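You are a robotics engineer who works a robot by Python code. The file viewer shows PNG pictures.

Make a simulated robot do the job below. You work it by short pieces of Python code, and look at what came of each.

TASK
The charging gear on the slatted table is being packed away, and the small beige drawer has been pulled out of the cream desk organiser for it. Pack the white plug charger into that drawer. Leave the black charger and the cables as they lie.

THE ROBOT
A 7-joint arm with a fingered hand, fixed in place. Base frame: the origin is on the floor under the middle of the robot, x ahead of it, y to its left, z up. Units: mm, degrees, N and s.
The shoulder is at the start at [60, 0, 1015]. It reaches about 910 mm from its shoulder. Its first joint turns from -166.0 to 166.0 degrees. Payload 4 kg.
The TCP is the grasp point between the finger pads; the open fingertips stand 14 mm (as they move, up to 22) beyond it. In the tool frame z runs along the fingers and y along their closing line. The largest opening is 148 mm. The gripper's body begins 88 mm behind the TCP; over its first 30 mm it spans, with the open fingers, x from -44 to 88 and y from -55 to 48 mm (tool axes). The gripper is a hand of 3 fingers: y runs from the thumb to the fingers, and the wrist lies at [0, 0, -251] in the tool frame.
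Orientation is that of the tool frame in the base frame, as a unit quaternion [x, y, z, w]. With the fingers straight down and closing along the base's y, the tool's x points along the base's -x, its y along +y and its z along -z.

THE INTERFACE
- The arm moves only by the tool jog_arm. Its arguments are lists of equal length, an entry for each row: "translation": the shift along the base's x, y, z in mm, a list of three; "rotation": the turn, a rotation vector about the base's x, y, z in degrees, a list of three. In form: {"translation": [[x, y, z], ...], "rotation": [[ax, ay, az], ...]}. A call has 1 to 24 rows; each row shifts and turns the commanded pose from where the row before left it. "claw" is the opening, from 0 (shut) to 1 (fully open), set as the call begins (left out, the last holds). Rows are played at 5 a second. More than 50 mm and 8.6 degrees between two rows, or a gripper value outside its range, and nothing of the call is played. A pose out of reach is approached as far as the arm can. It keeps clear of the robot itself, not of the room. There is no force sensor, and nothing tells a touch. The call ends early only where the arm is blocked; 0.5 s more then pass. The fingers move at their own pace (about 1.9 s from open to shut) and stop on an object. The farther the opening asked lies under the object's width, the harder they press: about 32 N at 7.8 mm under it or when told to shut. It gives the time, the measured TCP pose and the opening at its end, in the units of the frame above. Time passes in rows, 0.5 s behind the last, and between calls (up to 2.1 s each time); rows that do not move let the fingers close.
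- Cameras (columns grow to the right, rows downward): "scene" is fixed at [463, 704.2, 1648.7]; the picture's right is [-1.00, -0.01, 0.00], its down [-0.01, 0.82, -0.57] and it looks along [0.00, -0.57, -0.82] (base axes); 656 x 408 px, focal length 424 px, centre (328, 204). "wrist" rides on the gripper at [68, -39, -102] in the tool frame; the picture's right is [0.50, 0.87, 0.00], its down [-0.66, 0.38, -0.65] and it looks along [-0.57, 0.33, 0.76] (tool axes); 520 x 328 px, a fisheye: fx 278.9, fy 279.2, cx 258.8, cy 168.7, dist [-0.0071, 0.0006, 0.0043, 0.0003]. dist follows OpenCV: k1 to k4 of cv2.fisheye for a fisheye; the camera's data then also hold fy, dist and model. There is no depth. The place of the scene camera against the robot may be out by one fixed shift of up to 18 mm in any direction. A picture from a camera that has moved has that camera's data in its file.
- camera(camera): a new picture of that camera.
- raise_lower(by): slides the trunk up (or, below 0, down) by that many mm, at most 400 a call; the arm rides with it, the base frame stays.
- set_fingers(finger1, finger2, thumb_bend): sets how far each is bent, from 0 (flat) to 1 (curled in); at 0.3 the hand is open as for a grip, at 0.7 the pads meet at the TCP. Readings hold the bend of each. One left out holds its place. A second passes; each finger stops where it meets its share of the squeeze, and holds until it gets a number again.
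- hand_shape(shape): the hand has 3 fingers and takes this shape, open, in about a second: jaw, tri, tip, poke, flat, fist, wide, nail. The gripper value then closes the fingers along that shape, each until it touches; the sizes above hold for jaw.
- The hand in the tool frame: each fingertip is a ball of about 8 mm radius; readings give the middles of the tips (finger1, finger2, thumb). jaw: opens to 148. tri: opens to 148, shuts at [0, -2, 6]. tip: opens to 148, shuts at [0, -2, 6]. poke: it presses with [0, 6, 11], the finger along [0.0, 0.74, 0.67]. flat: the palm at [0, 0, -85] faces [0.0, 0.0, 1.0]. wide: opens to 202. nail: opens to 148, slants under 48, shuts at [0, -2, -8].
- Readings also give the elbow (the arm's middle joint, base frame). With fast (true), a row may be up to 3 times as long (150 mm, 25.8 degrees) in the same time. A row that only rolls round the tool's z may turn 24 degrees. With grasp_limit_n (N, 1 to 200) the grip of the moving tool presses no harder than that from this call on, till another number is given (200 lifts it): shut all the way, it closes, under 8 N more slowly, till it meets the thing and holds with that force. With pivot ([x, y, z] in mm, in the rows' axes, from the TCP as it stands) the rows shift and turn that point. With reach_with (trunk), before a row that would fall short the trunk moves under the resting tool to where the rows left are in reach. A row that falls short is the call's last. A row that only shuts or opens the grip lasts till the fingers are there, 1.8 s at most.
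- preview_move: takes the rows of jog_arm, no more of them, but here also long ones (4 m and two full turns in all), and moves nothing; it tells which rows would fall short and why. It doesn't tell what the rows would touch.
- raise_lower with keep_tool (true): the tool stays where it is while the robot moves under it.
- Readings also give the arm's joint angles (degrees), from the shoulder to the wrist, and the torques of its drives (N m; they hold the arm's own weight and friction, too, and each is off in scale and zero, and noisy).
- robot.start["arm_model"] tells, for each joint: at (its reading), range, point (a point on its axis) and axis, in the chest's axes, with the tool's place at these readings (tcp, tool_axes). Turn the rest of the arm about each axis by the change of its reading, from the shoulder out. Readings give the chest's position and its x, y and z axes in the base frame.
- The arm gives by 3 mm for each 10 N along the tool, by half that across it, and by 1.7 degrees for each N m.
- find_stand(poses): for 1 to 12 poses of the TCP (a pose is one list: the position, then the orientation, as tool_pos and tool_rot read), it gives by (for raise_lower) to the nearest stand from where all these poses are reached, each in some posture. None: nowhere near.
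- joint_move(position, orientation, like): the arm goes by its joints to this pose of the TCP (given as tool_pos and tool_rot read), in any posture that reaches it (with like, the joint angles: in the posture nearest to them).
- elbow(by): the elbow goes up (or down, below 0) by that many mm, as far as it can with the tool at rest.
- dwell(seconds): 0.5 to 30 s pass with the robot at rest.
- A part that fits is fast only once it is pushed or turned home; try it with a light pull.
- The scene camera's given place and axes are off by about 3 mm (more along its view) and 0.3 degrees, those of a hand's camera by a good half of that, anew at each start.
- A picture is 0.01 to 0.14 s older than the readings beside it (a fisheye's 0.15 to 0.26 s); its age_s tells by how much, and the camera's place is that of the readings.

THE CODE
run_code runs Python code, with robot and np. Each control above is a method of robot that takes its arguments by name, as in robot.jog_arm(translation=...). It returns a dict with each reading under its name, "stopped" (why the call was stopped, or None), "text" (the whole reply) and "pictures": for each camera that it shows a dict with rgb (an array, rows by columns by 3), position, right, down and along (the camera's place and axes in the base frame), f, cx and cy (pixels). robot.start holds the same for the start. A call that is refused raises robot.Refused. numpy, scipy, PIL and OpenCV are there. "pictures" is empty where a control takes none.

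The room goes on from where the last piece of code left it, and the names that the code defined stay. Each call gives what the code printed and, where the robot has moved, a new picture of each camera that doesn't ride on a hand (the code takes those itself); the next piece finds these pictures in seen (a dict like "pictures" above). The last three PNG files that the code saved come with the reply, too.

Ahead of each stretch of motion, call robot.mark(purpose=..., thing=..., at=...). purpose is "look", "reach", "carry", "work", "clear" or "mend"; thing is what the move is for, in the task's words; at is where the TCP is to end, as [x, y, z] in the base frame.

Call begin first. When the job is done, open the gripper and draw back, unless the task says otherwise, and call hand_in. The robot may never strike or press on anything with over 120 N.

Request:
begin()

```text
The code runs in /workdir/runs/start0.
t: 0.0
tool_pos: [477.1, -34.0, 1137.7]
tool_rot: [0.0, 1.0, 0.0, 0.0]
finger_gap: 148.2
shape: jaw
bend: [0.3, 0.3, 0.3]
fingertips: [[70.5, 40.8, 6.1], [-71.4, 41.6, 6.3], [0.3, -82.3, 6.3]]
joint angles: [3.9, 10.4, -1.0, 77.2, 0.2, 92.4, -94.9]
joint torques: [0.04, -10.51, -0.29, -5.67, -0.11, -0.08, 0.05]
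elbow: [156.8, -5.4, 1339.5]
trunk travel left (down, up): [-450.0, 140.0]
chest position: [-0.1, 0.3, 1013.4]
chest axes: [[1.0, 0.0004, 0.0], [-0.0004, 1.0, -0.0001], [0.0, 0.0001, 1.0]]
at 0 s; pictures: scene
```

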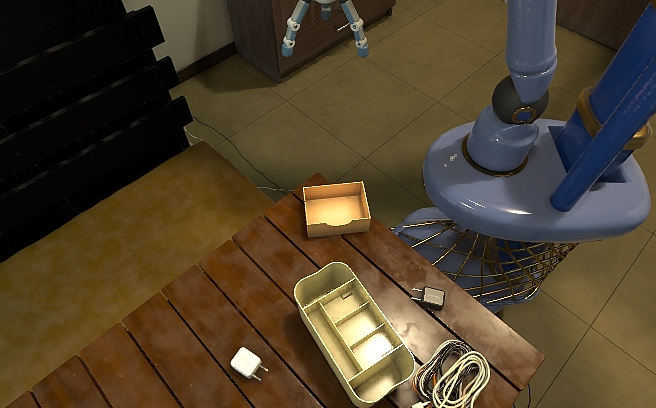

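```python
from PIL import Image
import cv2
print(robot.start.keys())
print(robot.start['arm_model'])
s=robot.start['pictures']['scene']
print({k:v for k,v in s.items() if k!='rgb'})
S0=s
im=Image.fromarray(s['rgb'])
im.resize((1640,1020),Image.LANCZOS).save('scene.png')
im.crop((200,160,460,408)).resize((1300,1240),Image.LANCZOS).save('crop.png')
w=robot.camera(camera='wrist')
print(w['text'])
W0=w['pictures']['wrist']
print({k:v for k,v in W0.items() if k!='rgb'})
Image.fromarray(W0['rgb']).resize((1560,984),Image.LANCZOS).save('wrist.png')
```

```text
dict_keys(['stopped', 'text', 't', 'tool_pos', 'tool_rot', 'finger_gap', 'shape', 'bend', 'fingertips', 'joint angles', 'joint torques', 'elbow', 'trunk travel left (down, up)', 'chest position', 'chest axes', 'pictures', 'arm_model'])
{'at': [3.87, 10.42, -1.04, 77.22, 0.18, 92.37, -94.9], 'range': [[-164.0, 164.0], [-84.0, 118.0], [-147.0, 147.0], [2.0, 147.0], [-164.0, 164.0], [-115.0, 115.0], [-172.0, 172.0]], 'point': [[60.0, -0.1, -161.7], [60.0, -0.1, 0.2], [78.2, -1.3, 99.5], [156.4, -7.3, 324.7], [258.0, -15.8, 365.4], [476.9, -34.5, 374.5], [476.9, -34.5, 304.5]], 'axis': [[0.0, 0.0001, -1.0], [0.0674, 0.9977, 0.0001], [0.1803, -0.0123, 0.9835], [0.0853, 0.9964, -0.0032], [0.9955, -0.0851, 0.0413], [0.0851, 0.9964, 0.0], [0.0, 0.0, -1.0]], 'slides': [False, False, False, False, False, False, False], 'tcp': [476.9, -34.5, 123.8], 'tool_axes': [[-1.0, -0.0003, 0.0], [-0.0003, 1.0, 0.0], [0.0, 0.0, -1.0]]}
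{'position': array([ 463. ,  704.2, 1648.7]), 'right': array([-1.    , -0.0075,  0.    ]), 'down': array([-0.0062,  0.8239, -0.5667]), 'along': array([ 0.0043, -0.5667, -0.8239]), 'f': 424.0, 'cx': 328.0, 'cy': 204.0, 'age_s': 0.084}
taken
{'position': array([ 410.7,  -72.8, 1240. ]), 'right': array([-0.5002,  0.8659,  0.0019]), 'down': array([0.6568, 0.378 , 0.6526]), 'along': array([ 0.5643,  0.3277, -0.7578]), 'f': 278.9, 'cx': 258.8, 'cy': 168.7, 'fy': 279.2, 'dist': array([-0.0071,  0.0006,  0.0043,  0.0003]), 'model': 'fisheye', 'age_s': 0.231}
at 0 s; pictures: scene.png, crop.png, wrist.png
```

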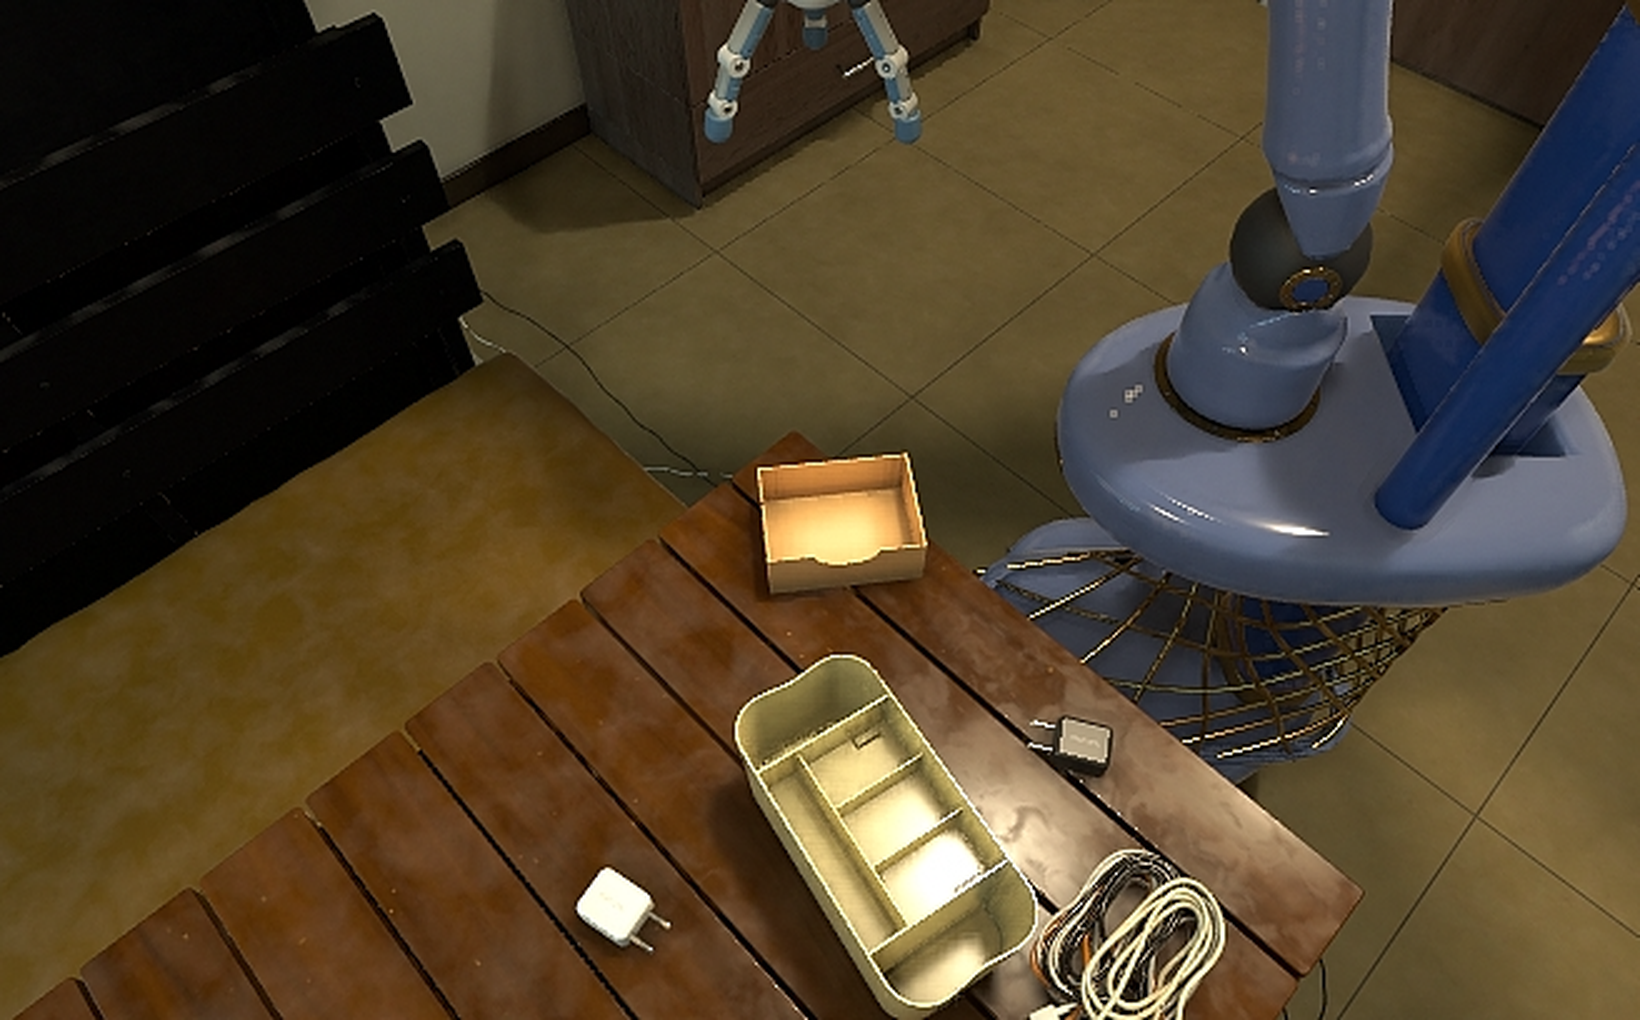

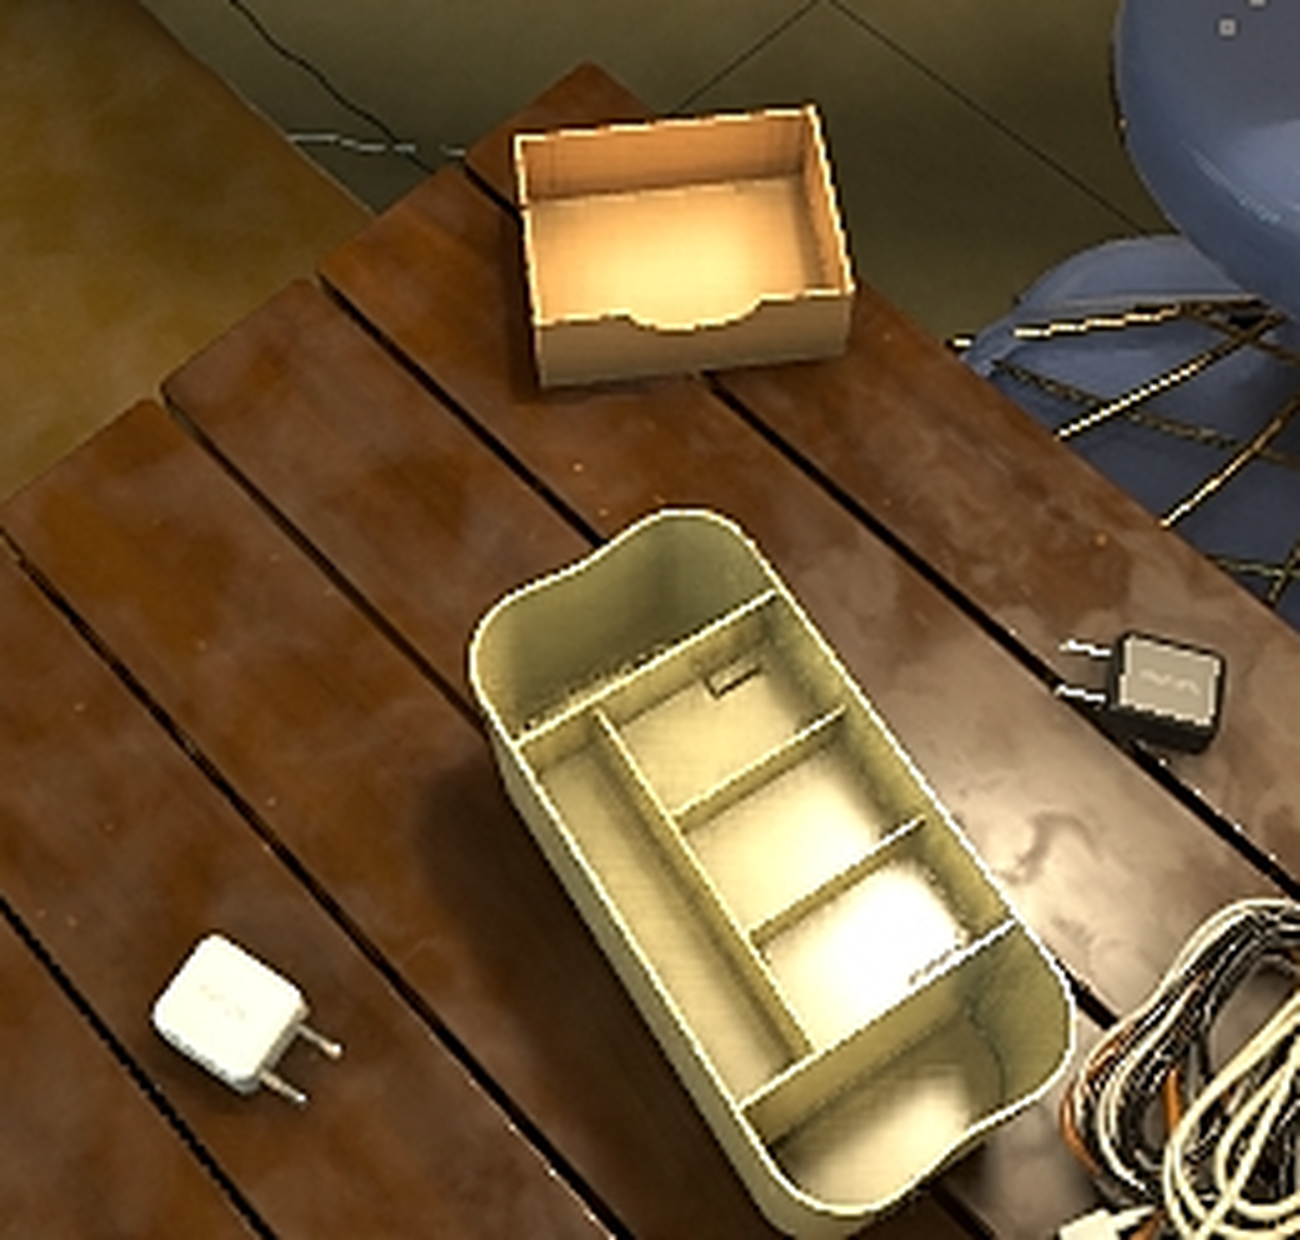

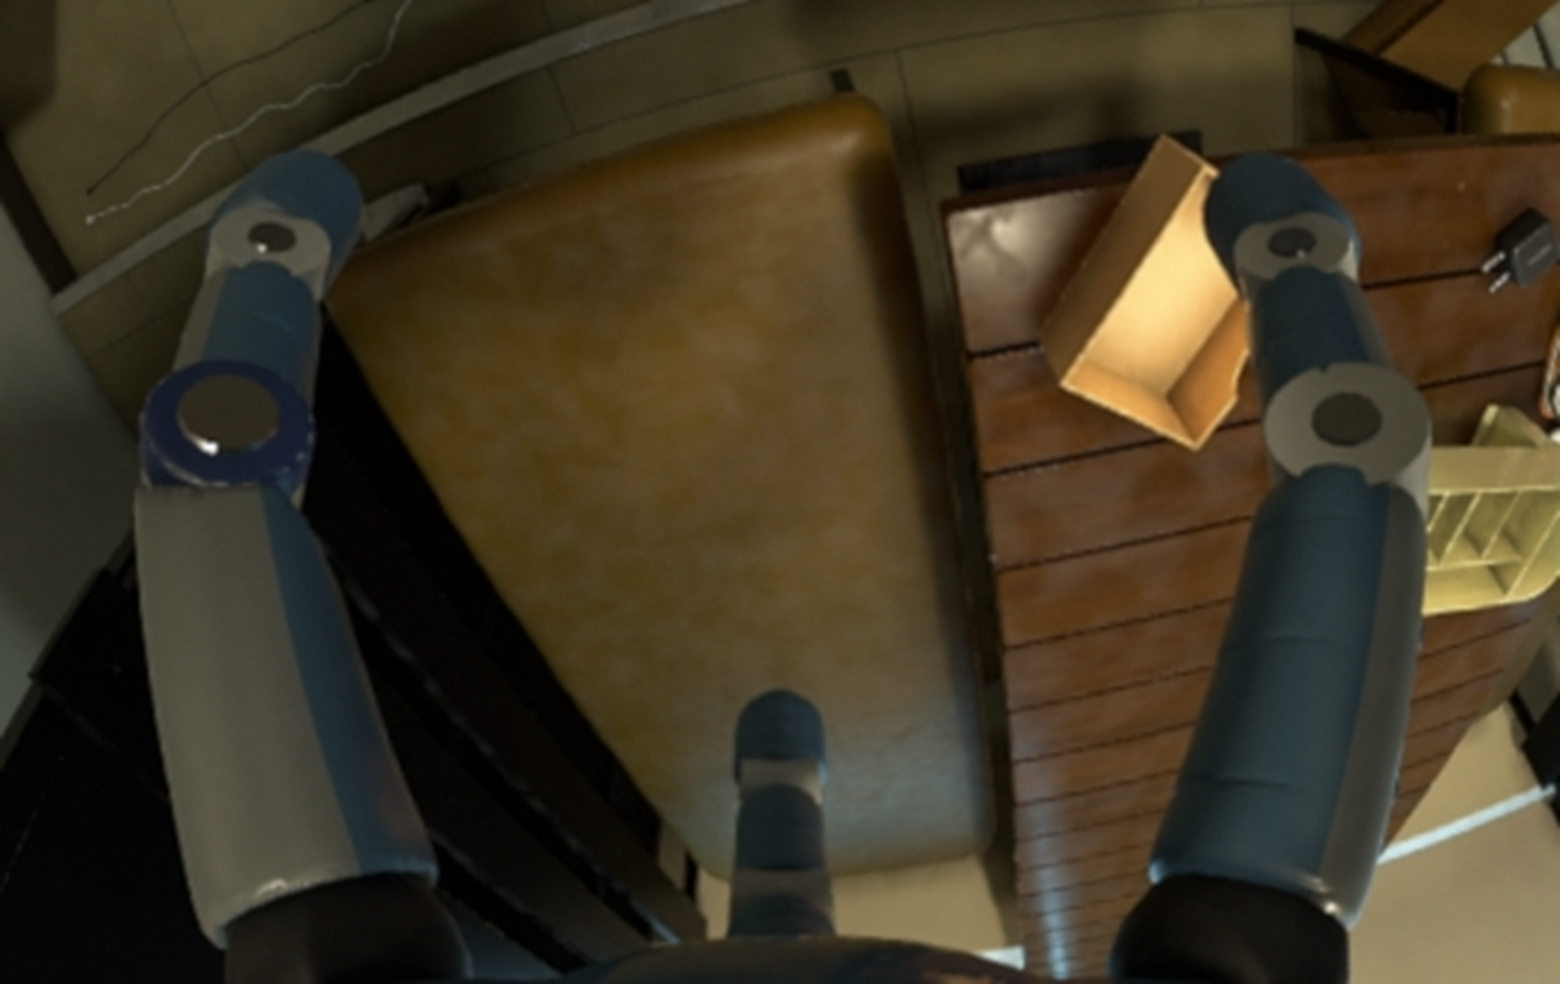

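```python
def ray(c,u,v):
    if c.get('model')=='fisheye':
        K=np.array([[c['f'],0,c['cx']],[0,c['fy'],c['cy']],[0,0,1.]])
        xd=(u-c['cx'])/c['f']; yd=(v-c['cy'])/c['fy']
        td=np.hypot(xd,yd); t=td; k=c['dist']
        for _ in range(20):
            t=td/(1+k[0]*t**2+k[1]*t**4+k[2]*t**6+k[3]*t**8)
        d=np.array([np.sin(t)*xd/td,np.sin(t)*yd/td,np.cos(t)])
    else:
        d=np.array([(u-c['cx'])/c['f'],(v-c['cy'])/c['f'],1.])
    d=d[0]*c['right']+d[1]*c['down']+d[2]*c['along']
    return np.array(c['position'],float),d/np.linalg.norm(d)
def proj(c,p):
    q=np.array(p,float)-c['position']; q=np.array([q@c['right'],q@c['down'],q@c['along']])
    if c.get('model')=='fisheye':
        r=np.hypot(q[0],q[1]); t=np.arctan2(r,q[2]); k=c['dist']
        td=t*(1+k[0]*t**2+k[1]*t**4+k[2]*t**6+k[3]*t**8)
        return np.array([c['cx']+c['f']*td*q[0]/r,c['cy']+c['fy']*td*q[1]/r])
    return np.array([c['cx']+c['f']*q[0]/q[2],c['cy']+c['f']*q[1]/q[2]])
def tri(*rs):
    A=np.zeros((3,3));b=np.zeros(3)
    for o,d in rs:
        M=np.eye(3)-np.outer(d,d);A+=M;b+=M@o
    p=np.linalg.solve(A,b)
    return p.round(1),[round(float(np.linalg.norm(np.cross(p-o,d))),1) for o,d in rs]
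def onz(r,z):
    o,d=r; return (o+d*(z-o[2])/d[2]).round(1)
sc=lambda x,y: ray(S0,x/5+200-.5,y/5+160-.5)
wr=lambda x,y,c=None: ray(c or W0,x/3-.5,y/3-.5)
for n,a,b in [('table corner',(588,62),(945,203)),('rim +x-y',(517,140),(1063,383)),('rim -x-y',(812,108),(1165,138)),('rim +x+y',(540,323),(1197,447)),('gap1',(463,160),(970,356)),('gap2',(315,277),(984,475)),('gap3',(160,393),(998,572)),('blackpin1',(1062,647),(1484,268)),('blackpin2',(1058,690),(1487,293))]:
    print(n,tri(sc(*a),wr(*b)))
# fingertips check in scene
R0=np.diag([-1,1,-1.])
for t in robot.start['fingertips']:
    p=np.array(robot.start['tool_pos'])+R0@np.array(t)
    print(p,proj(S0,p),proj(W0,p))
im.crop((270,0,390,70)).resize((1440,840),Image.LANCZOS).save('crop.png')
im.crop((220,335,280,395)).resize((1080,1080),Image.BICUBIC).save('crop2.png')
```

```text
table corner (array([491.2,  66.1, 855.4]), [2.7, 2.7])
rim +x-y (array([521.1, 151.2, 907.3]), [0.8, 0.8])
rim -x-y (array([393.8, 119.5, 890.5]), [2.8, 2.8])
rim +x+y (array([508.4, 245.1, 907.8]), [0.2, 0.2])
gap1 (array([550.4, 127.1, 859.7]), [0.3, 0.3])
gap2 (array([613.5, 188.4, 854.4]), [0.2, 0.2])
gap3 (array([673.5, 249.5, 855.4]), [0.6, 0.6])
blackpin1 (array([302.7, 367.9, 866.2]), [2.3, 2.3])
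blackpin2 (array([308.5, 386.3, 866.8]), [4.5, 4.5])
[ 406.6    6.8 1131.6] [359.82816832  58.77961622] [416.45353907  72.03559429]
[ 548.5    7.6 1131.4] [286.55912709  58.78107451] [259.5078214  241.86904764]
[ 476.8 -116.3 1131.4] [324.36236096  21.81875898] [100.37770692  70.55042135]
at 0 s; pictures: crop.png, crop2.png
```

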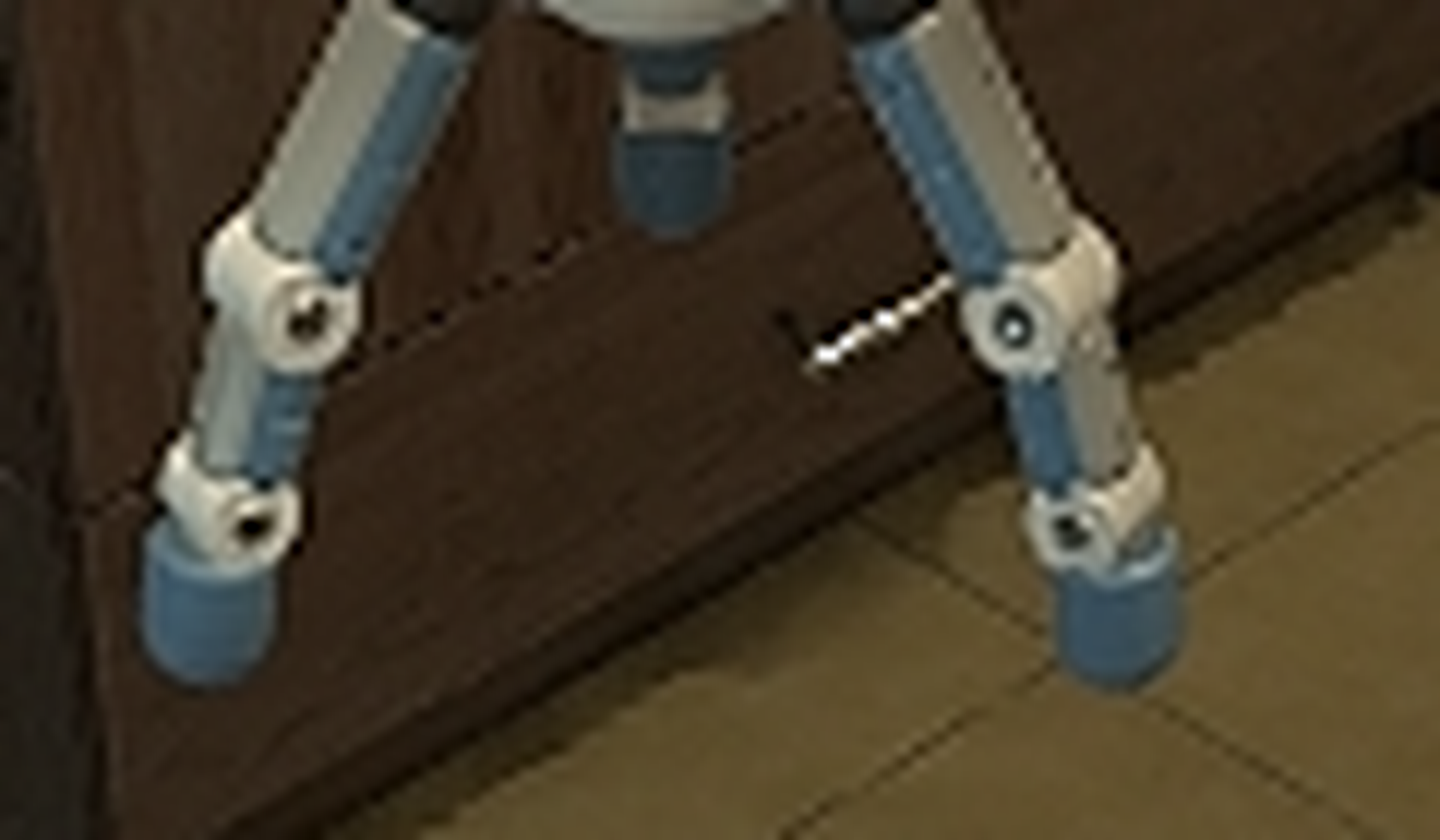

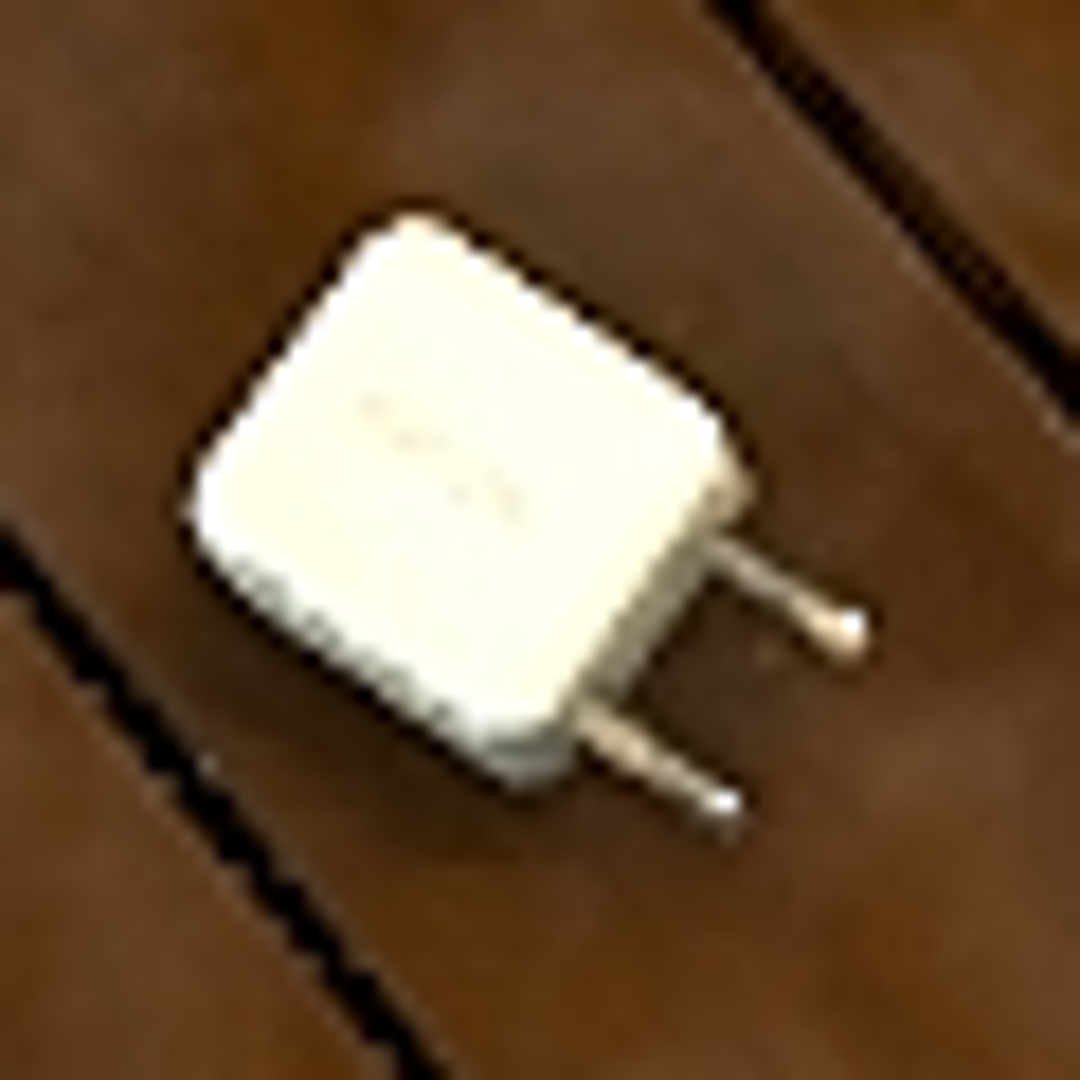

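```python
from scipy.optimize import least_squares
tips=[np.array(robot.start['tool_pos'])+R0@np.array(t) for t in robot.start['fingertips']]
obs=[(362.8,51.6),(286.8,51.2),(325.6,14.9)]
pairs=[((588,62),(945,203)),((517,140),(1063,383)),((812,108),(1165,138)),((540,323),(1197,447)),((463,160),(970,356)),((315,277),(984,475)),((160,393),(998,572)),((1062,647),(1484,268)),((1058,690),(1487,293))]
def res(x):
    c=dict(S0);c['position']=S0['position']+x
    r=[]
    for p,o in zip(tips,obs): r+=list((proj(c,p)-o)/1.0)
    for a,b in pairs:
        o1,d1=sc(*a);o1=o1+x;o2,d2=wr(*b)
        n=np.cross(d1,d2);n/=np.linalg.norm(n)
        r.append((o1-o2)@n/4)
    r+=list(x/12)
    return r
f=least_squares(res,np.zeros(3));print(f.x,np.round(f.fun,1))
S1=dict(S0);S1['position']=S0['position']+f.x
sc1=lambda x,y: ray(S1,x/5+200-.5,y/5+160-.5)
for a,b in pairs: print(tri(sc1(*a),wr(*b)))
c2=lambda x,y: ray(S1,x/18+220-.5,y/18+335-.5)
for zt in (850,860):
    print(zt,[onz(c2(*p),zt+22) for p in [(405,190),(745,430),(520,760),(175,515),(460,475)]],[onz(c2(*p),zt+11) for p in [(855,635),(728,805)]])
    print([onz(sc1(*p),zt) for p in [(543,387),(848,352)]],[onz(sc1(*p),zt+48) for p in [(517,140),(812,108),(850,290),(540,323)]])
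    print('org',[onz(sc1(*p),zt+100) for p in [(470,660),(520,745),(740,1110),(820,1212),(690,510)]])
```

```text
[  3.04348933   0.69517827 -15.62567702] [-0.9  0.   0.7  0.4  0.2 -0.2  1.5  0.3 -0.4  0.2 -0.4 -0.7 -0.6  0.5
 -0.7  0.3  0.1 -1.3]
(array([493.9,  70.3, 844. ]), [3.0, 3.0])
(array([523.8, 157.1, 898.6]), [0.7, 0.7])
(array([395.4, 124.7, 880.7]), [0.8, 0.8])
(array([510.6, 251.4, 901.2]), [0.5, 0.5])
(array([553.3, 132.1, 850.3]), [0.8, 0.8])
(array([616.2, 193.7, 846.6]), [1.4, 1.4])
(array([675.8, 254.6, 849.1]), [1.2, 1.2])
(array([304.7, 372.9, 861.5]), [1.0, 1.0])
(array([310.6, 391.1, 862.3]), [1.3, 1.3])
850 [array([620.2, 486.1, 872. ]), array([584.5, 508.8, 872. ]), array([602.8, 539.2, 872. ]), array([638.5, 517.1, 872. ]), array([611.6, 513.2, 872. ])] [array([573.7, 525.1, 861. ]), array([584.4, 540.7, 861. ])]
[array([511.8, 251.6, 850. ]), array([381.2, 233.2, 850. ])] [array([524.5, 156.4, 898. ]), array([396.3, 138. , 898. ]), array([384.2, 232.4, 898. ]), array([511.3, 249.3, 898. ])]
org [array([527.3, 417.3, 950. ]), array([509. , 447.4, 950. ]), array([437.5, 561.9, 950. ]), array([414.4, 590.2, 950. ]), array([451.7, 359.7, 950. ])]
860 [array([618.2, 489. , 882. ]), array([582.9, 511.3, 882. ]), array([601. , 541.4, 882. ]), array([636.3, 519.6, 882. ]), array([609.7, 515.7, 882. ])] [array([572.3, 527.4, 871. ]), array([582.9, 542.8, 871. ])]
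[array([511.3, 257.4, 860. ]), array([382.3, 239.3, 860. ])] [array([523.7, 163.9, 908. ]), array([397.2, 145.7, 908. ]), array([385.3, 238.8, 908. ]), array([510.7, 255.5, 908. ])]
org [array([526.4, 421.6, 960. ]), array([508.3, 451.2, 960. ]), array([438., 564., 960.]), array([415.1, 591.9, 960. ]), array([451.9, 364.8, 960. ])]
at 0 s; pictures: none, as the robot has not moved
```

```python
from scipy.spatial.transform import Rotation as Rot
def pose_R(yaw,tilt,tdir=43):
    # yaw about z from the start pose, then lean so that the fingers point outward along tdir
    a=np.radians(tdir); ax=np.array([np.sin(a),-np.cos(a),0])
    return Rot.from_rotvec(ax*np.radians(tilt))*Rot.from_euler('z',yaw,degrees=True)*Rot.from_quat([0,1,0,0])
print(pose_R(-93,17).as_matrix().round(2))
for tilt in (0,10,14,16,18,20,22,25):
    R=pose_R(-93,tilt); p=np.array([598,494,866.])
    wrist=p+R.apply([0,0,-251])
    r=robot.find_stand(poses=[list(p)+list(R.as_quat())])
    print(tilt,round(np.hypot(wrist[0]-60,wrist[1]),1),round(wrist[2]),r['text'])
R=pose_R(-93,18);p=np.array([598,494,866.])
r=robot.preview_move(translation=[list(p-np.array(robot.start['tool_pos']))],rotation=[list((R*Rot.from_quat([0,1,0,0]).inv()).as_rotvec(degrees=True))])
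print(r)
Image.fromarray(W0['rgb']).crop((440,100,520,230)).resize((800,1300),Image.BICUBIC).save('crop.png')
```

```text
[[ 0.03  0.98  0.21]
 [ 0.98 -0.07  0.2 ]
 [ 0.21  0.2  -0.96]]
0 730.4 1117 by: None
10 686.8 1113 by: None
14 669.7 1110 by: None
16 661.2 1107 by: None
18 652.8 1105 by: None
20 644.6 1102 by: None
22 636.4 1099 by: None
25 624.3 1093 by: 0.0
{'stopped': None, 'text': 'every row is in reach\nfingertips at the last pose, as now bent (base frame): [[641.0, 561.0, 886.0], [637.0, 423.0, 854.0], [519.0, 501.0, 844.0]]', 'every row is in reach': '', 'fingertips at the last pose, as now bent (base frame)': [[641.0, 561.0, 886.0], [637.0, 423.0, 854.0], [519.0, 501.0, 844.0]], 'pictures': {}}
at 0 s; pictures: scene, crop.png
```

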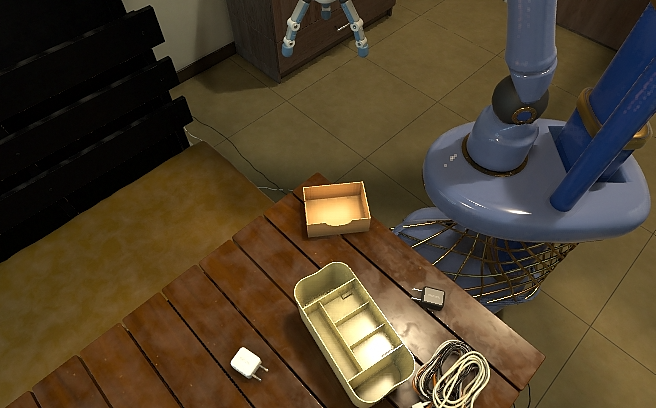

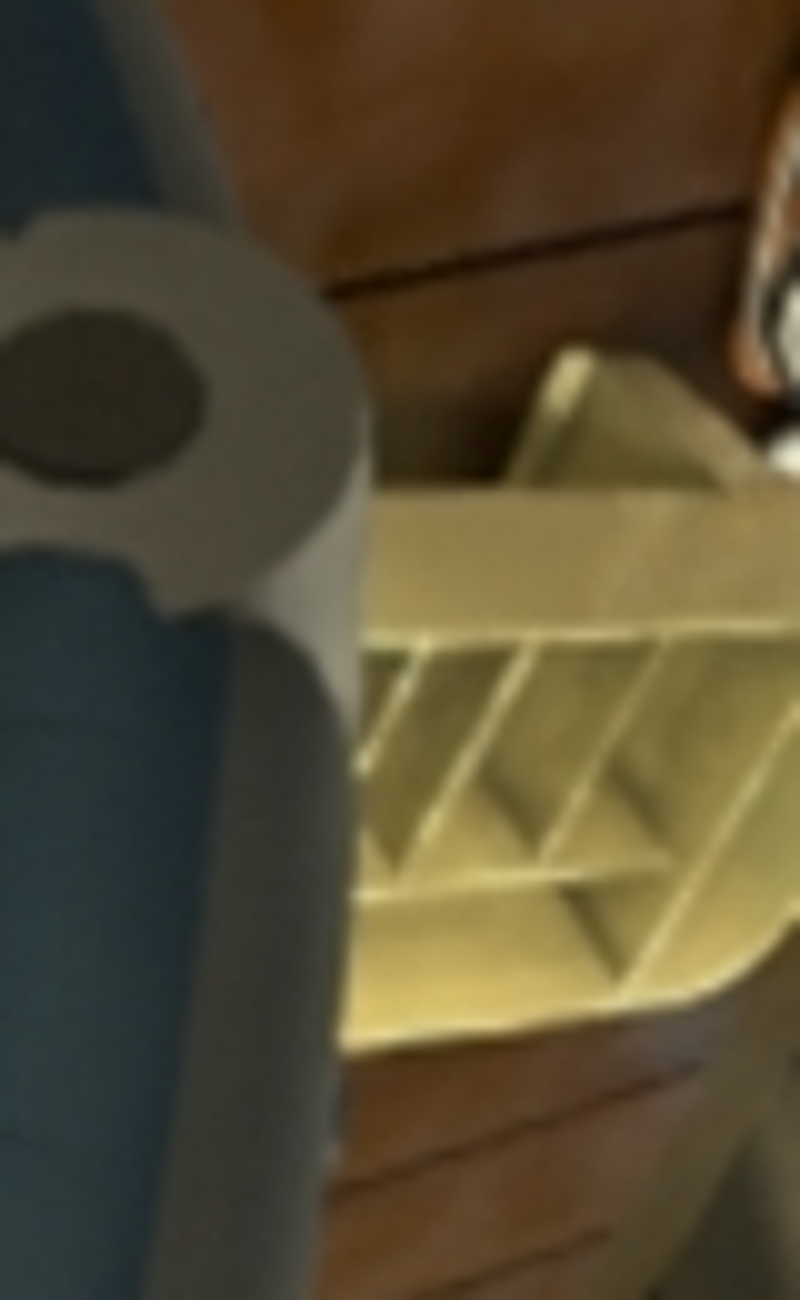

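```python
wc=lambda x,y: ray(W0,x/10+440-.5,y/10+100-.5)
for a,b in [((678,820),(403,878)),((755,937),(540,865)),((812,1058),(668,865)),((740,1110),(620,990)),((845,710),(530,640)),((922,820),(665,637))]:
    print(tri(sc1(*a),wc(*b)))
Rs=Rot.from_quat([0,1,0,0]);P0=np.array(robot.start['tool_pos'])
for tilt in (12,14,15,16,17):
  for z in (866,):
    R=pose_R(-93,tilt);p=np.array([598,494,z])
    r=robot.preview_move(translation=[list(p-P0)],rotation=[list((R*Rs.inv()).as_rotvec(degrees=True))])
    print(tilt,z,r['text'])
for yaw in (147,-213):
    R=pose_R(yaw,18);p=np.array([598,494,866])
    Rm=pose_R(yaw/2,9)
    r=robot.preview_move(translation=[list((p-P0)/2)]*2,rotation=[list((Rm*Rs.inv()).as_rotvec(degrees=True)),list((R*Rm.inv()).as_rotvec(degrees=True))])
    print(yaw,r['text'])
```

```text
(array([457.2, 467.7, 936.1]), [1.2, 1.2])
(array([432.8, 506. , 936. ]), [1.7, 1.7])
(array([412.9, 544.1, 938.7]), [1.3, 1.3])
(array([437.6, 561. , 946. ]), [0.3, 0.3])
(array([402.6, 429.8, 938.6]), [3.9, 3.9])
(array([379.1, 468.1, 938.4]), [4.3, 4.3])
12 866 would fall short: row 1 (row 1: the arm is stretched; short by 35.0 mm and 5.0 degrees; no clear posture reaches the last pose from here; it does with the tool turned by [30.0, -2.0, 4.0] degrees about the base axes; with reach_with the robot looks for a place from which the rows are in reach)
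fingertips at the last pose, as now bent (base frame): [[642.0, 562.0, 878.0], [636.0, 422.0, 856.0], [518.0, 499.0, 849.0]]
14 866 would fall short: row 1 (row 1: the arm is stretched; short by 20.0 mm and 3.0 degrees; no clear posture reaches the last pose from here; it does with the tool turned by [10.0, -11.0, 0.0] degrees about the base axes; with reach_with the robot looks for a place from which the rows are in reach)
fingertips at the last pose, as now bent (base frame): [[642.0, 562.0, 880.0], [637.0, 422.0, 856.0], [518.0, 500.0, 847.0]]
15 866 would fall short: row 1 (row 1: the arm is stretched; short by 12.0 mm and 2.0 degrees; the last pose is in reach with the trunk moved by 100.0 mm; with reach_with the robot looks for a place from which the rows are in reach)
fingertips at the last pose, as now bent (base frame): [[642.0, 562.0, 882.0], [637.0, 422.0, 855.0], [519.0, 500.0, 846.0]]
16 866 would fall short: row 1 (row 1: the arm is stretched; short by 4.0 mm and 0.0 degrees; the last pose is in reach with the trunk moved by 50.0 mm; with reach_with the robot looks for a place from which the rows are in reach)
fingertips at the last pose, as now bent (base frame): [[641.0, 561.0, 883.0], [637.0, 422.0, 855.0], [519.0, 500.0, 845.0]]
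17 866 every row is in reach
fingertips at the last pose, as now bent (base frame): [[641.0, 561.0, 884.0], [637.0, 422.0, 855.0], [519.0, 501.0, 844.0]]
147 would fall short: row 2 (row 2: joint 7 at its end (1 is at the shoulder); short by 19.0 mm and 4.0 degrees; another posture of the arm reaches the last pose; with reach_with the robot looks for a place from which the rows are in reach)
fingertips at the last pose, as now bent (base frame): [[637.0, 423.0, 854.0], [519.0, 501.0, 843.0], [641.0, 561.0, 886.0]]
-213 every row is in reach
fingertips at the last pose, as now bent (base frame): [[637.0, 423.0, 854.0], [519.0, 501.0, 843.0], [641.0, 561.0, 886.0]]
at 0 s; pictures: scene
```

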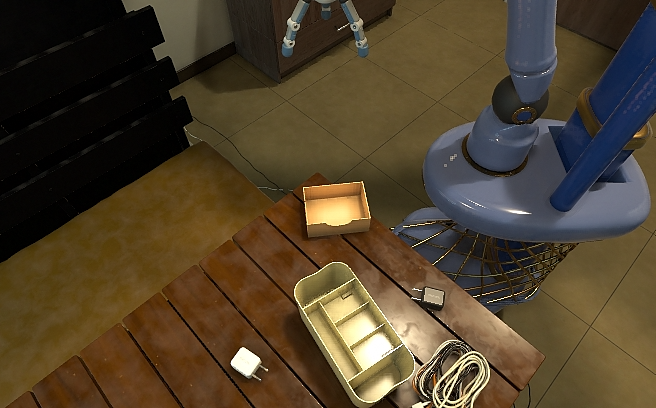

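```python
from scipy.spatial.transform import Slerp
from scipy.interpolate import CubicSpline
Pc=P0.copy();Rc=Rs
def rows(ps,Rs_,P=None,R=None):
    P=Pc if P is None else P; R=Rc if R is None else R
    T=[];A=[]
    for p,r in zip(ps,Rs_):
        T.append([float(v) for v in p-P]);A.append([float(v) for v in (r*R.inv()).as_rotvec(degrees=True)]);P=p;R=r
    return T,A
def prof(n,ramp=0.25):
    t=(np.arange(n)+.5)/n; v=np.minimum(1,np.minimum(t,1-t)/ramp); return np.cumsum(v)/v.sum()
def bez(cp,s):
    cp=[np.array(c,float) for c in cp]
    while len(cp)>1: cp=[a*(1-s)+b*s for a,b in zip(cp[:-1],cp[1:])]
    return cp[0]
def play(ps,rs,**k):
    global Pc,Rc,last
    T,A=rows(ps,rs)
    last=robot.jog_arm(translation=T,rotation=A,**k)
    Pc=np.array(ps[-1]);Rc=rs[-1]
    print(last['text']);print('cmd',Pc.round(1),'err',(np.array(last['tool_pos'])-Pc).round(1),(Rot.from_quat(last['tool_rot'])*Rc.inv()).as_rotvec(degrees=True).round(2))
    return last
def shot(name='wrist.png'):
    w=robot.camera(camera='wrist')['pictures']['wrist']
    Image.fromarray(w['rgb']).resize((1560,984),Image.LANCZOS).save(name);return w
Rg=pose_R(-93,18.5,48)
Pg=np.array([600,496,868.])
Ph=Pg+Rg.apply([0,0,-85])+np.array([-3,-3,0])
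ss=prof(16)
ps=[bez([P0,(P0+Ph)/2+np.array([0,0,45]),Ph],s) for s in ss]
sl=Slerp([0,1],Rot.concatenate([Rs,Rg]));rs=[sl(min(s,1)) for s in ss]
T,A=rows(ps,rs)
print(Ph,np.linalg.norm(T,axis=1).max(),np.linalg.norm(A,axis=1).max())
pv=robot.preview_move(translation=T,rotation=A);print(pv['text'])
if 'every row is in reach' in pv['text'] and np.linalg.norm(T,axis=1).max()<50 and np.linalg.norm(A,axis=1).max()<8.6:
    robot.mark(purpose='reach',thing='white plug charger',at=[float(v) for v in Ph])
    r=robot.set_fingers(finger1=0.39,finger2=0.665,thumb_bend=0.665);print(r['text'])
    play(ps,rs)
    W1=shot()
```

```text
[578.95294814 472.95671835 948.60751069] 47.561806880430225 7.867159121211988
every row is in reach
fingertips at the last pose, as now bent (base frame): [[622.0, 539.0, 970.0], [618.0, 402.0, 935.0], [500.0, 480.0, 928.0]]
t: 1.2
tool_pos: [477.1, -34.2, 1137.7]
tool_rot: [0.0, 1.0, 0.0, 0.0]
finger_gap: 59.9
shape: fingers
bend: [0.39, 0.65, 0.66]
fingertips: [[56.6, 32.6, 6.4], [-15.0, 7.6, 5.2], [0.2, -15.8, 5.9]]
joint angles: [3.9, 10.4, -1.0, 77.2, 0.2, 92.4, -94.9]
joint torques: [0.11, -10.67, -0.23, -5.98, -0.11, -0.04, 0.02]
elbow: [156.8, -5.4, 1339.5]
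trunk travel left (down, up): [-450.0, 140.0]
chest position: [-0.1, 0.3, 1013.4]
chest axes: [[1.0, 0.0, 0.0], [0.0, 1.0, -0.0001], [0.0, 0.0001, 1.0]]
t: 5.0
tool_pos: [577.7, 471.1, 949.2]
tool_rot: [0.715, 0.681, 0.158, -0.013]
finger_gap: 59.4
shape: fingers
bend: [0.39, 0.66, 0.66]
fingertips: [[56.9, 33.2, 4.2], [-13.9, 7.7, 5.6], [0.6, -15.9, 6.0]]
joint angles: [-42.9, 55.4, -3.9, 39.1, 5.9, 67.5, 42.7]
joint torques: [0.4, -20.46, -0.39, -5.83, 0.03, -0.43, -0.01]
elbow: [279.6, 201.0, 1176.4]
joints allow a turn about the tool's z of: [140.0, -230.0]
trunk travel left (down, up): [-450.0, 140.0]
chest position: [0.0, 0.3, 1013.4]
chest axes: [[1.0, 0.0, -0.0001], [0.0, 1.0, -0.0001], [0.0001, 0.0001, 1.0]]
cmd [579.  473.  948.6] err [-1.3 -1.9  0.6] [-0.17  0.19  0.21]
at 5 s; pictures: scene, wrist.png
```

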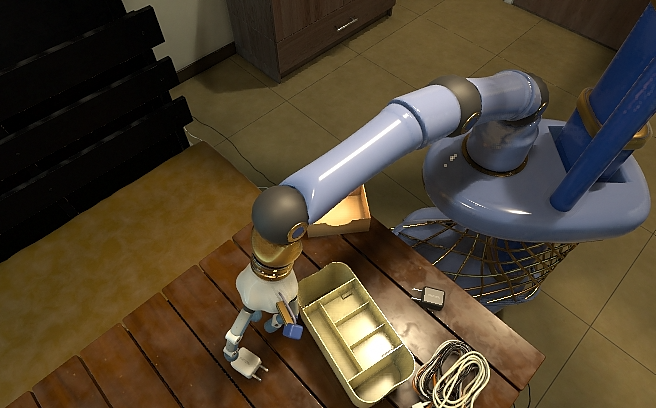

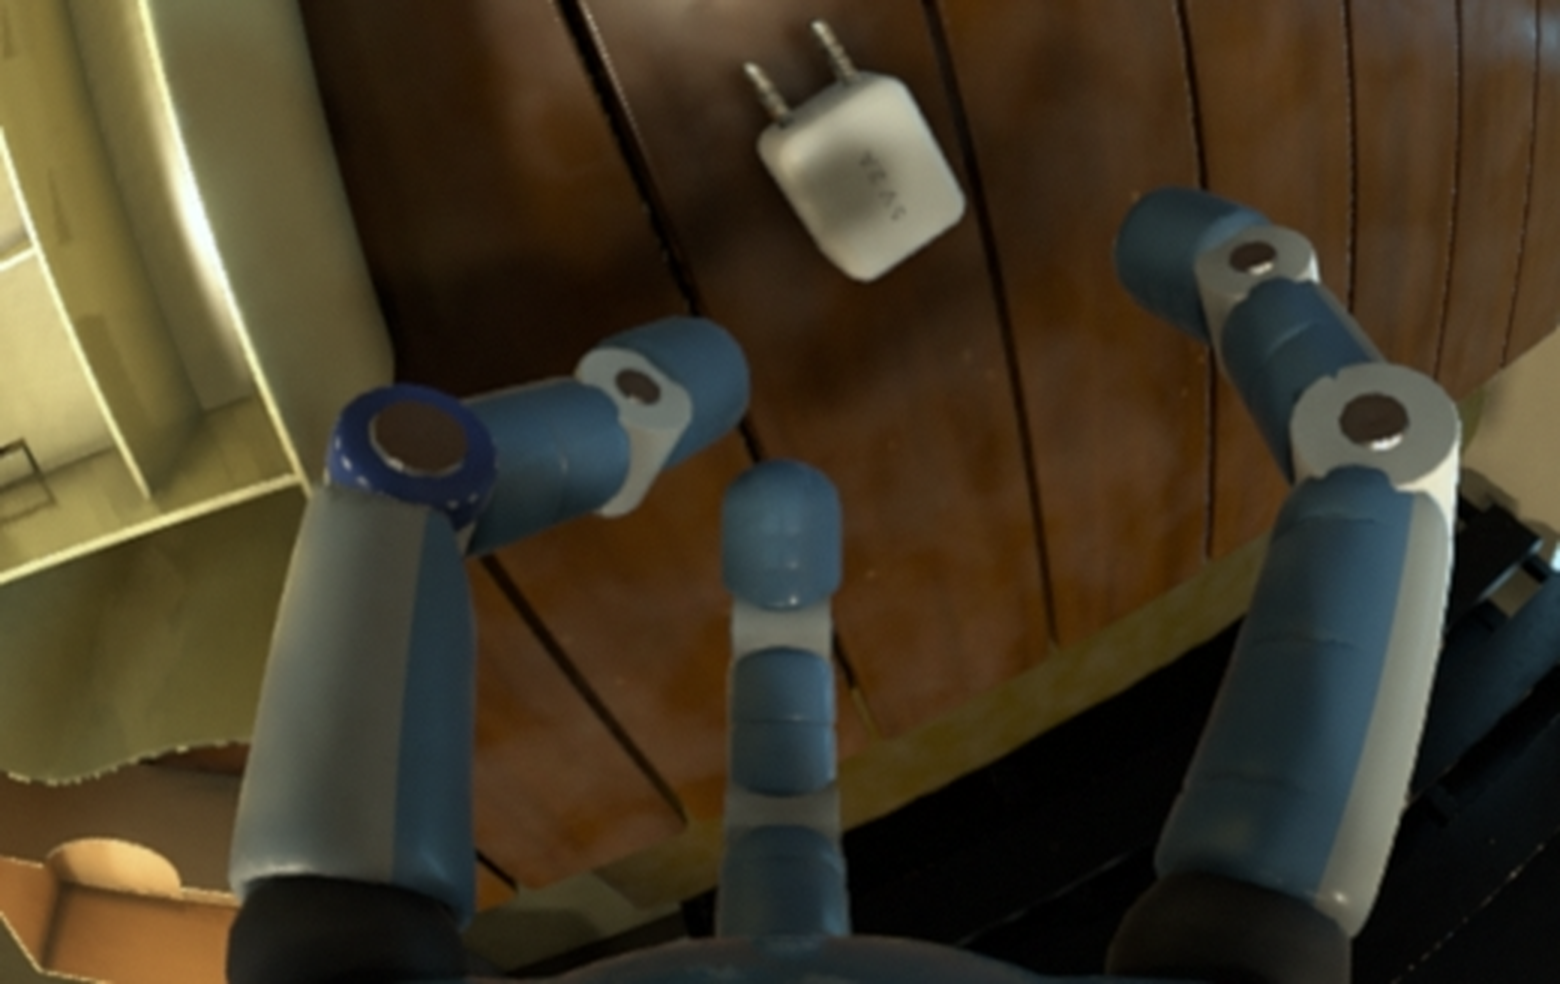

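```python
SA=seen['scene'];L1=last
print({k:v for k,v in W1.items() if k!='rgb'})
Image.fromarray(W1['rgb']).crop((230,0,340,110)).resize((1100,1100),Image.BICUBIC).save('crop.png')
Image.fromarray(SA['rgb']).crop((210,270,320,390)).resize((1100,1200),Image.BICUBIC).save('crop2.png')
Image.fromarray(S0['rgb']).crop((405,275,455,320)).resize((1000,900),Image.BICUBIC).save('crop3.png')
for z in (845,850,855):
    print(z,[onz(wr(*p,W1),z) for p in [(517,888),(686,826),(872,735),(1055,645),(1210,560)]])
    print('  scene',[onz(sc1(*p),z) for p in [(315,277),(160,393),(0,530)]],[onz(ray(S1,x/2.5-.5,y/2.5-.5),z) for x,y in [(410,738),(308,815),(197,892)]])
    print('  w0',[onz(wr(*p),z) for p in [(984,475),(998,572),(1006,648),(1010,712),(1013,762),(1016,803)]])
for a,b in [((855,635),(752,70)),((728,805),(819,27)),((440,455),(882,187))]:
    print(tri(c2(*a),wr(*b,W1)))
```

```text
{'position': array([ 521.5,  516.1, 1055.4]), 'right': array([0.8592, 0.4202, 0.292 ]), 'down': array([ 0.2169, -0.8159,  0.536 ]), 'along': array([ 0.4635, -0.3973, -0.7921]), 'f': 278.9, 'cx': 258.8, 'cy': 168.7, 'fy': 279.2, 'dist': array([-0.0071,  0.0006,  0.0043,  0.0003]), 'model': 'fisheye', 'age_s': 0.238}
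845 [array([614.3, 191.9, 845. ]), array([676.9, 249.5, 845. ]), array([737.2, 316.6, 845. ]), array([802.6, 378.4, 845. ]), array([867.5, 439.6, 845. ])]
  scene [array([615.1, 193.3, 845. ]), array([675.8, 252.9, 845. ]), array([732.6, 317.9, 845. ])] [array([792. , 381.7, 845. ]), array([854.9, 443.6, 845. ]), array([919.3, 500.6, 845. ])]
  w0 [array([618.6, 194.8, 845. ]), array([679.9, 258.1, 845. ]), array([740.2, 318.6, 845. ]), array([803.5, 380. , 845. ]), array([863.8, 439. , 845. ]), array([922.7, 498.1, 845. ])]
850 [array([612.1, 199.6, 850. ]), array([673.2, 255.8, 850. ]), array([732.1, 321.3, 850. ]), array([795.9, 381.6, 850. ]), array([859.3, 441.4, 850. ])]
  scene [array([614.2, 196.5, 850. ]), array([674.4, 255.7, 850. ]), array([730.9, 320.4, 850. ])] [array([790. , 383.8, 850. ]), array([852.5, 445.3, 850. ]), array([916.5, 501.9, 850. ])]
  w0 [array([616. , 191.4, 850. ]), array([676.5, 253.9, 850. ]), array([736. , 313.6, 850. ]), array([798.5, 374.3, 850. ]), array([858. , 432.5, 850. ]), array([916.2, 490.9, 850. ])]
855 [array([609.9, 207.3, 855. ]), array([669.5, 262.1, 855. ]), array([727. , 326.1, 855. ]), array([789.2, 384.9, 855. ]), array([851.1, 443.2, 855. ])]
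  scene [array([613.2, 199.7, 855. ]), array([673.1, 258.6, 855. ]), array([729.2, 322.8, 855. ])] [array([787.9, 385.8, 855. ]), array([850. , 446.9, 855. ]), array([913.6, 503.2, 855. ])]
  w0 [array([613.4, 188. , 855. ]), array([673.1, 249.8, 855. ]), array([731.8, 308.7, 855. ]), array([793.6, 368.5, 855. ]), array([852.3, 426.1, 855. ]), array([909.7, 483.7, 855. ])]
(array([573.2, 526.3, 867.5]), [0.5, 0.5])
(array([583.5, 542.1, 867.5]), [0.0, 0.0])
(array([612.2, 513.3, 876.7]), [1.0, 1.0])
at 5 s; pictures: crop.png, crop2.png, crop3.png
```

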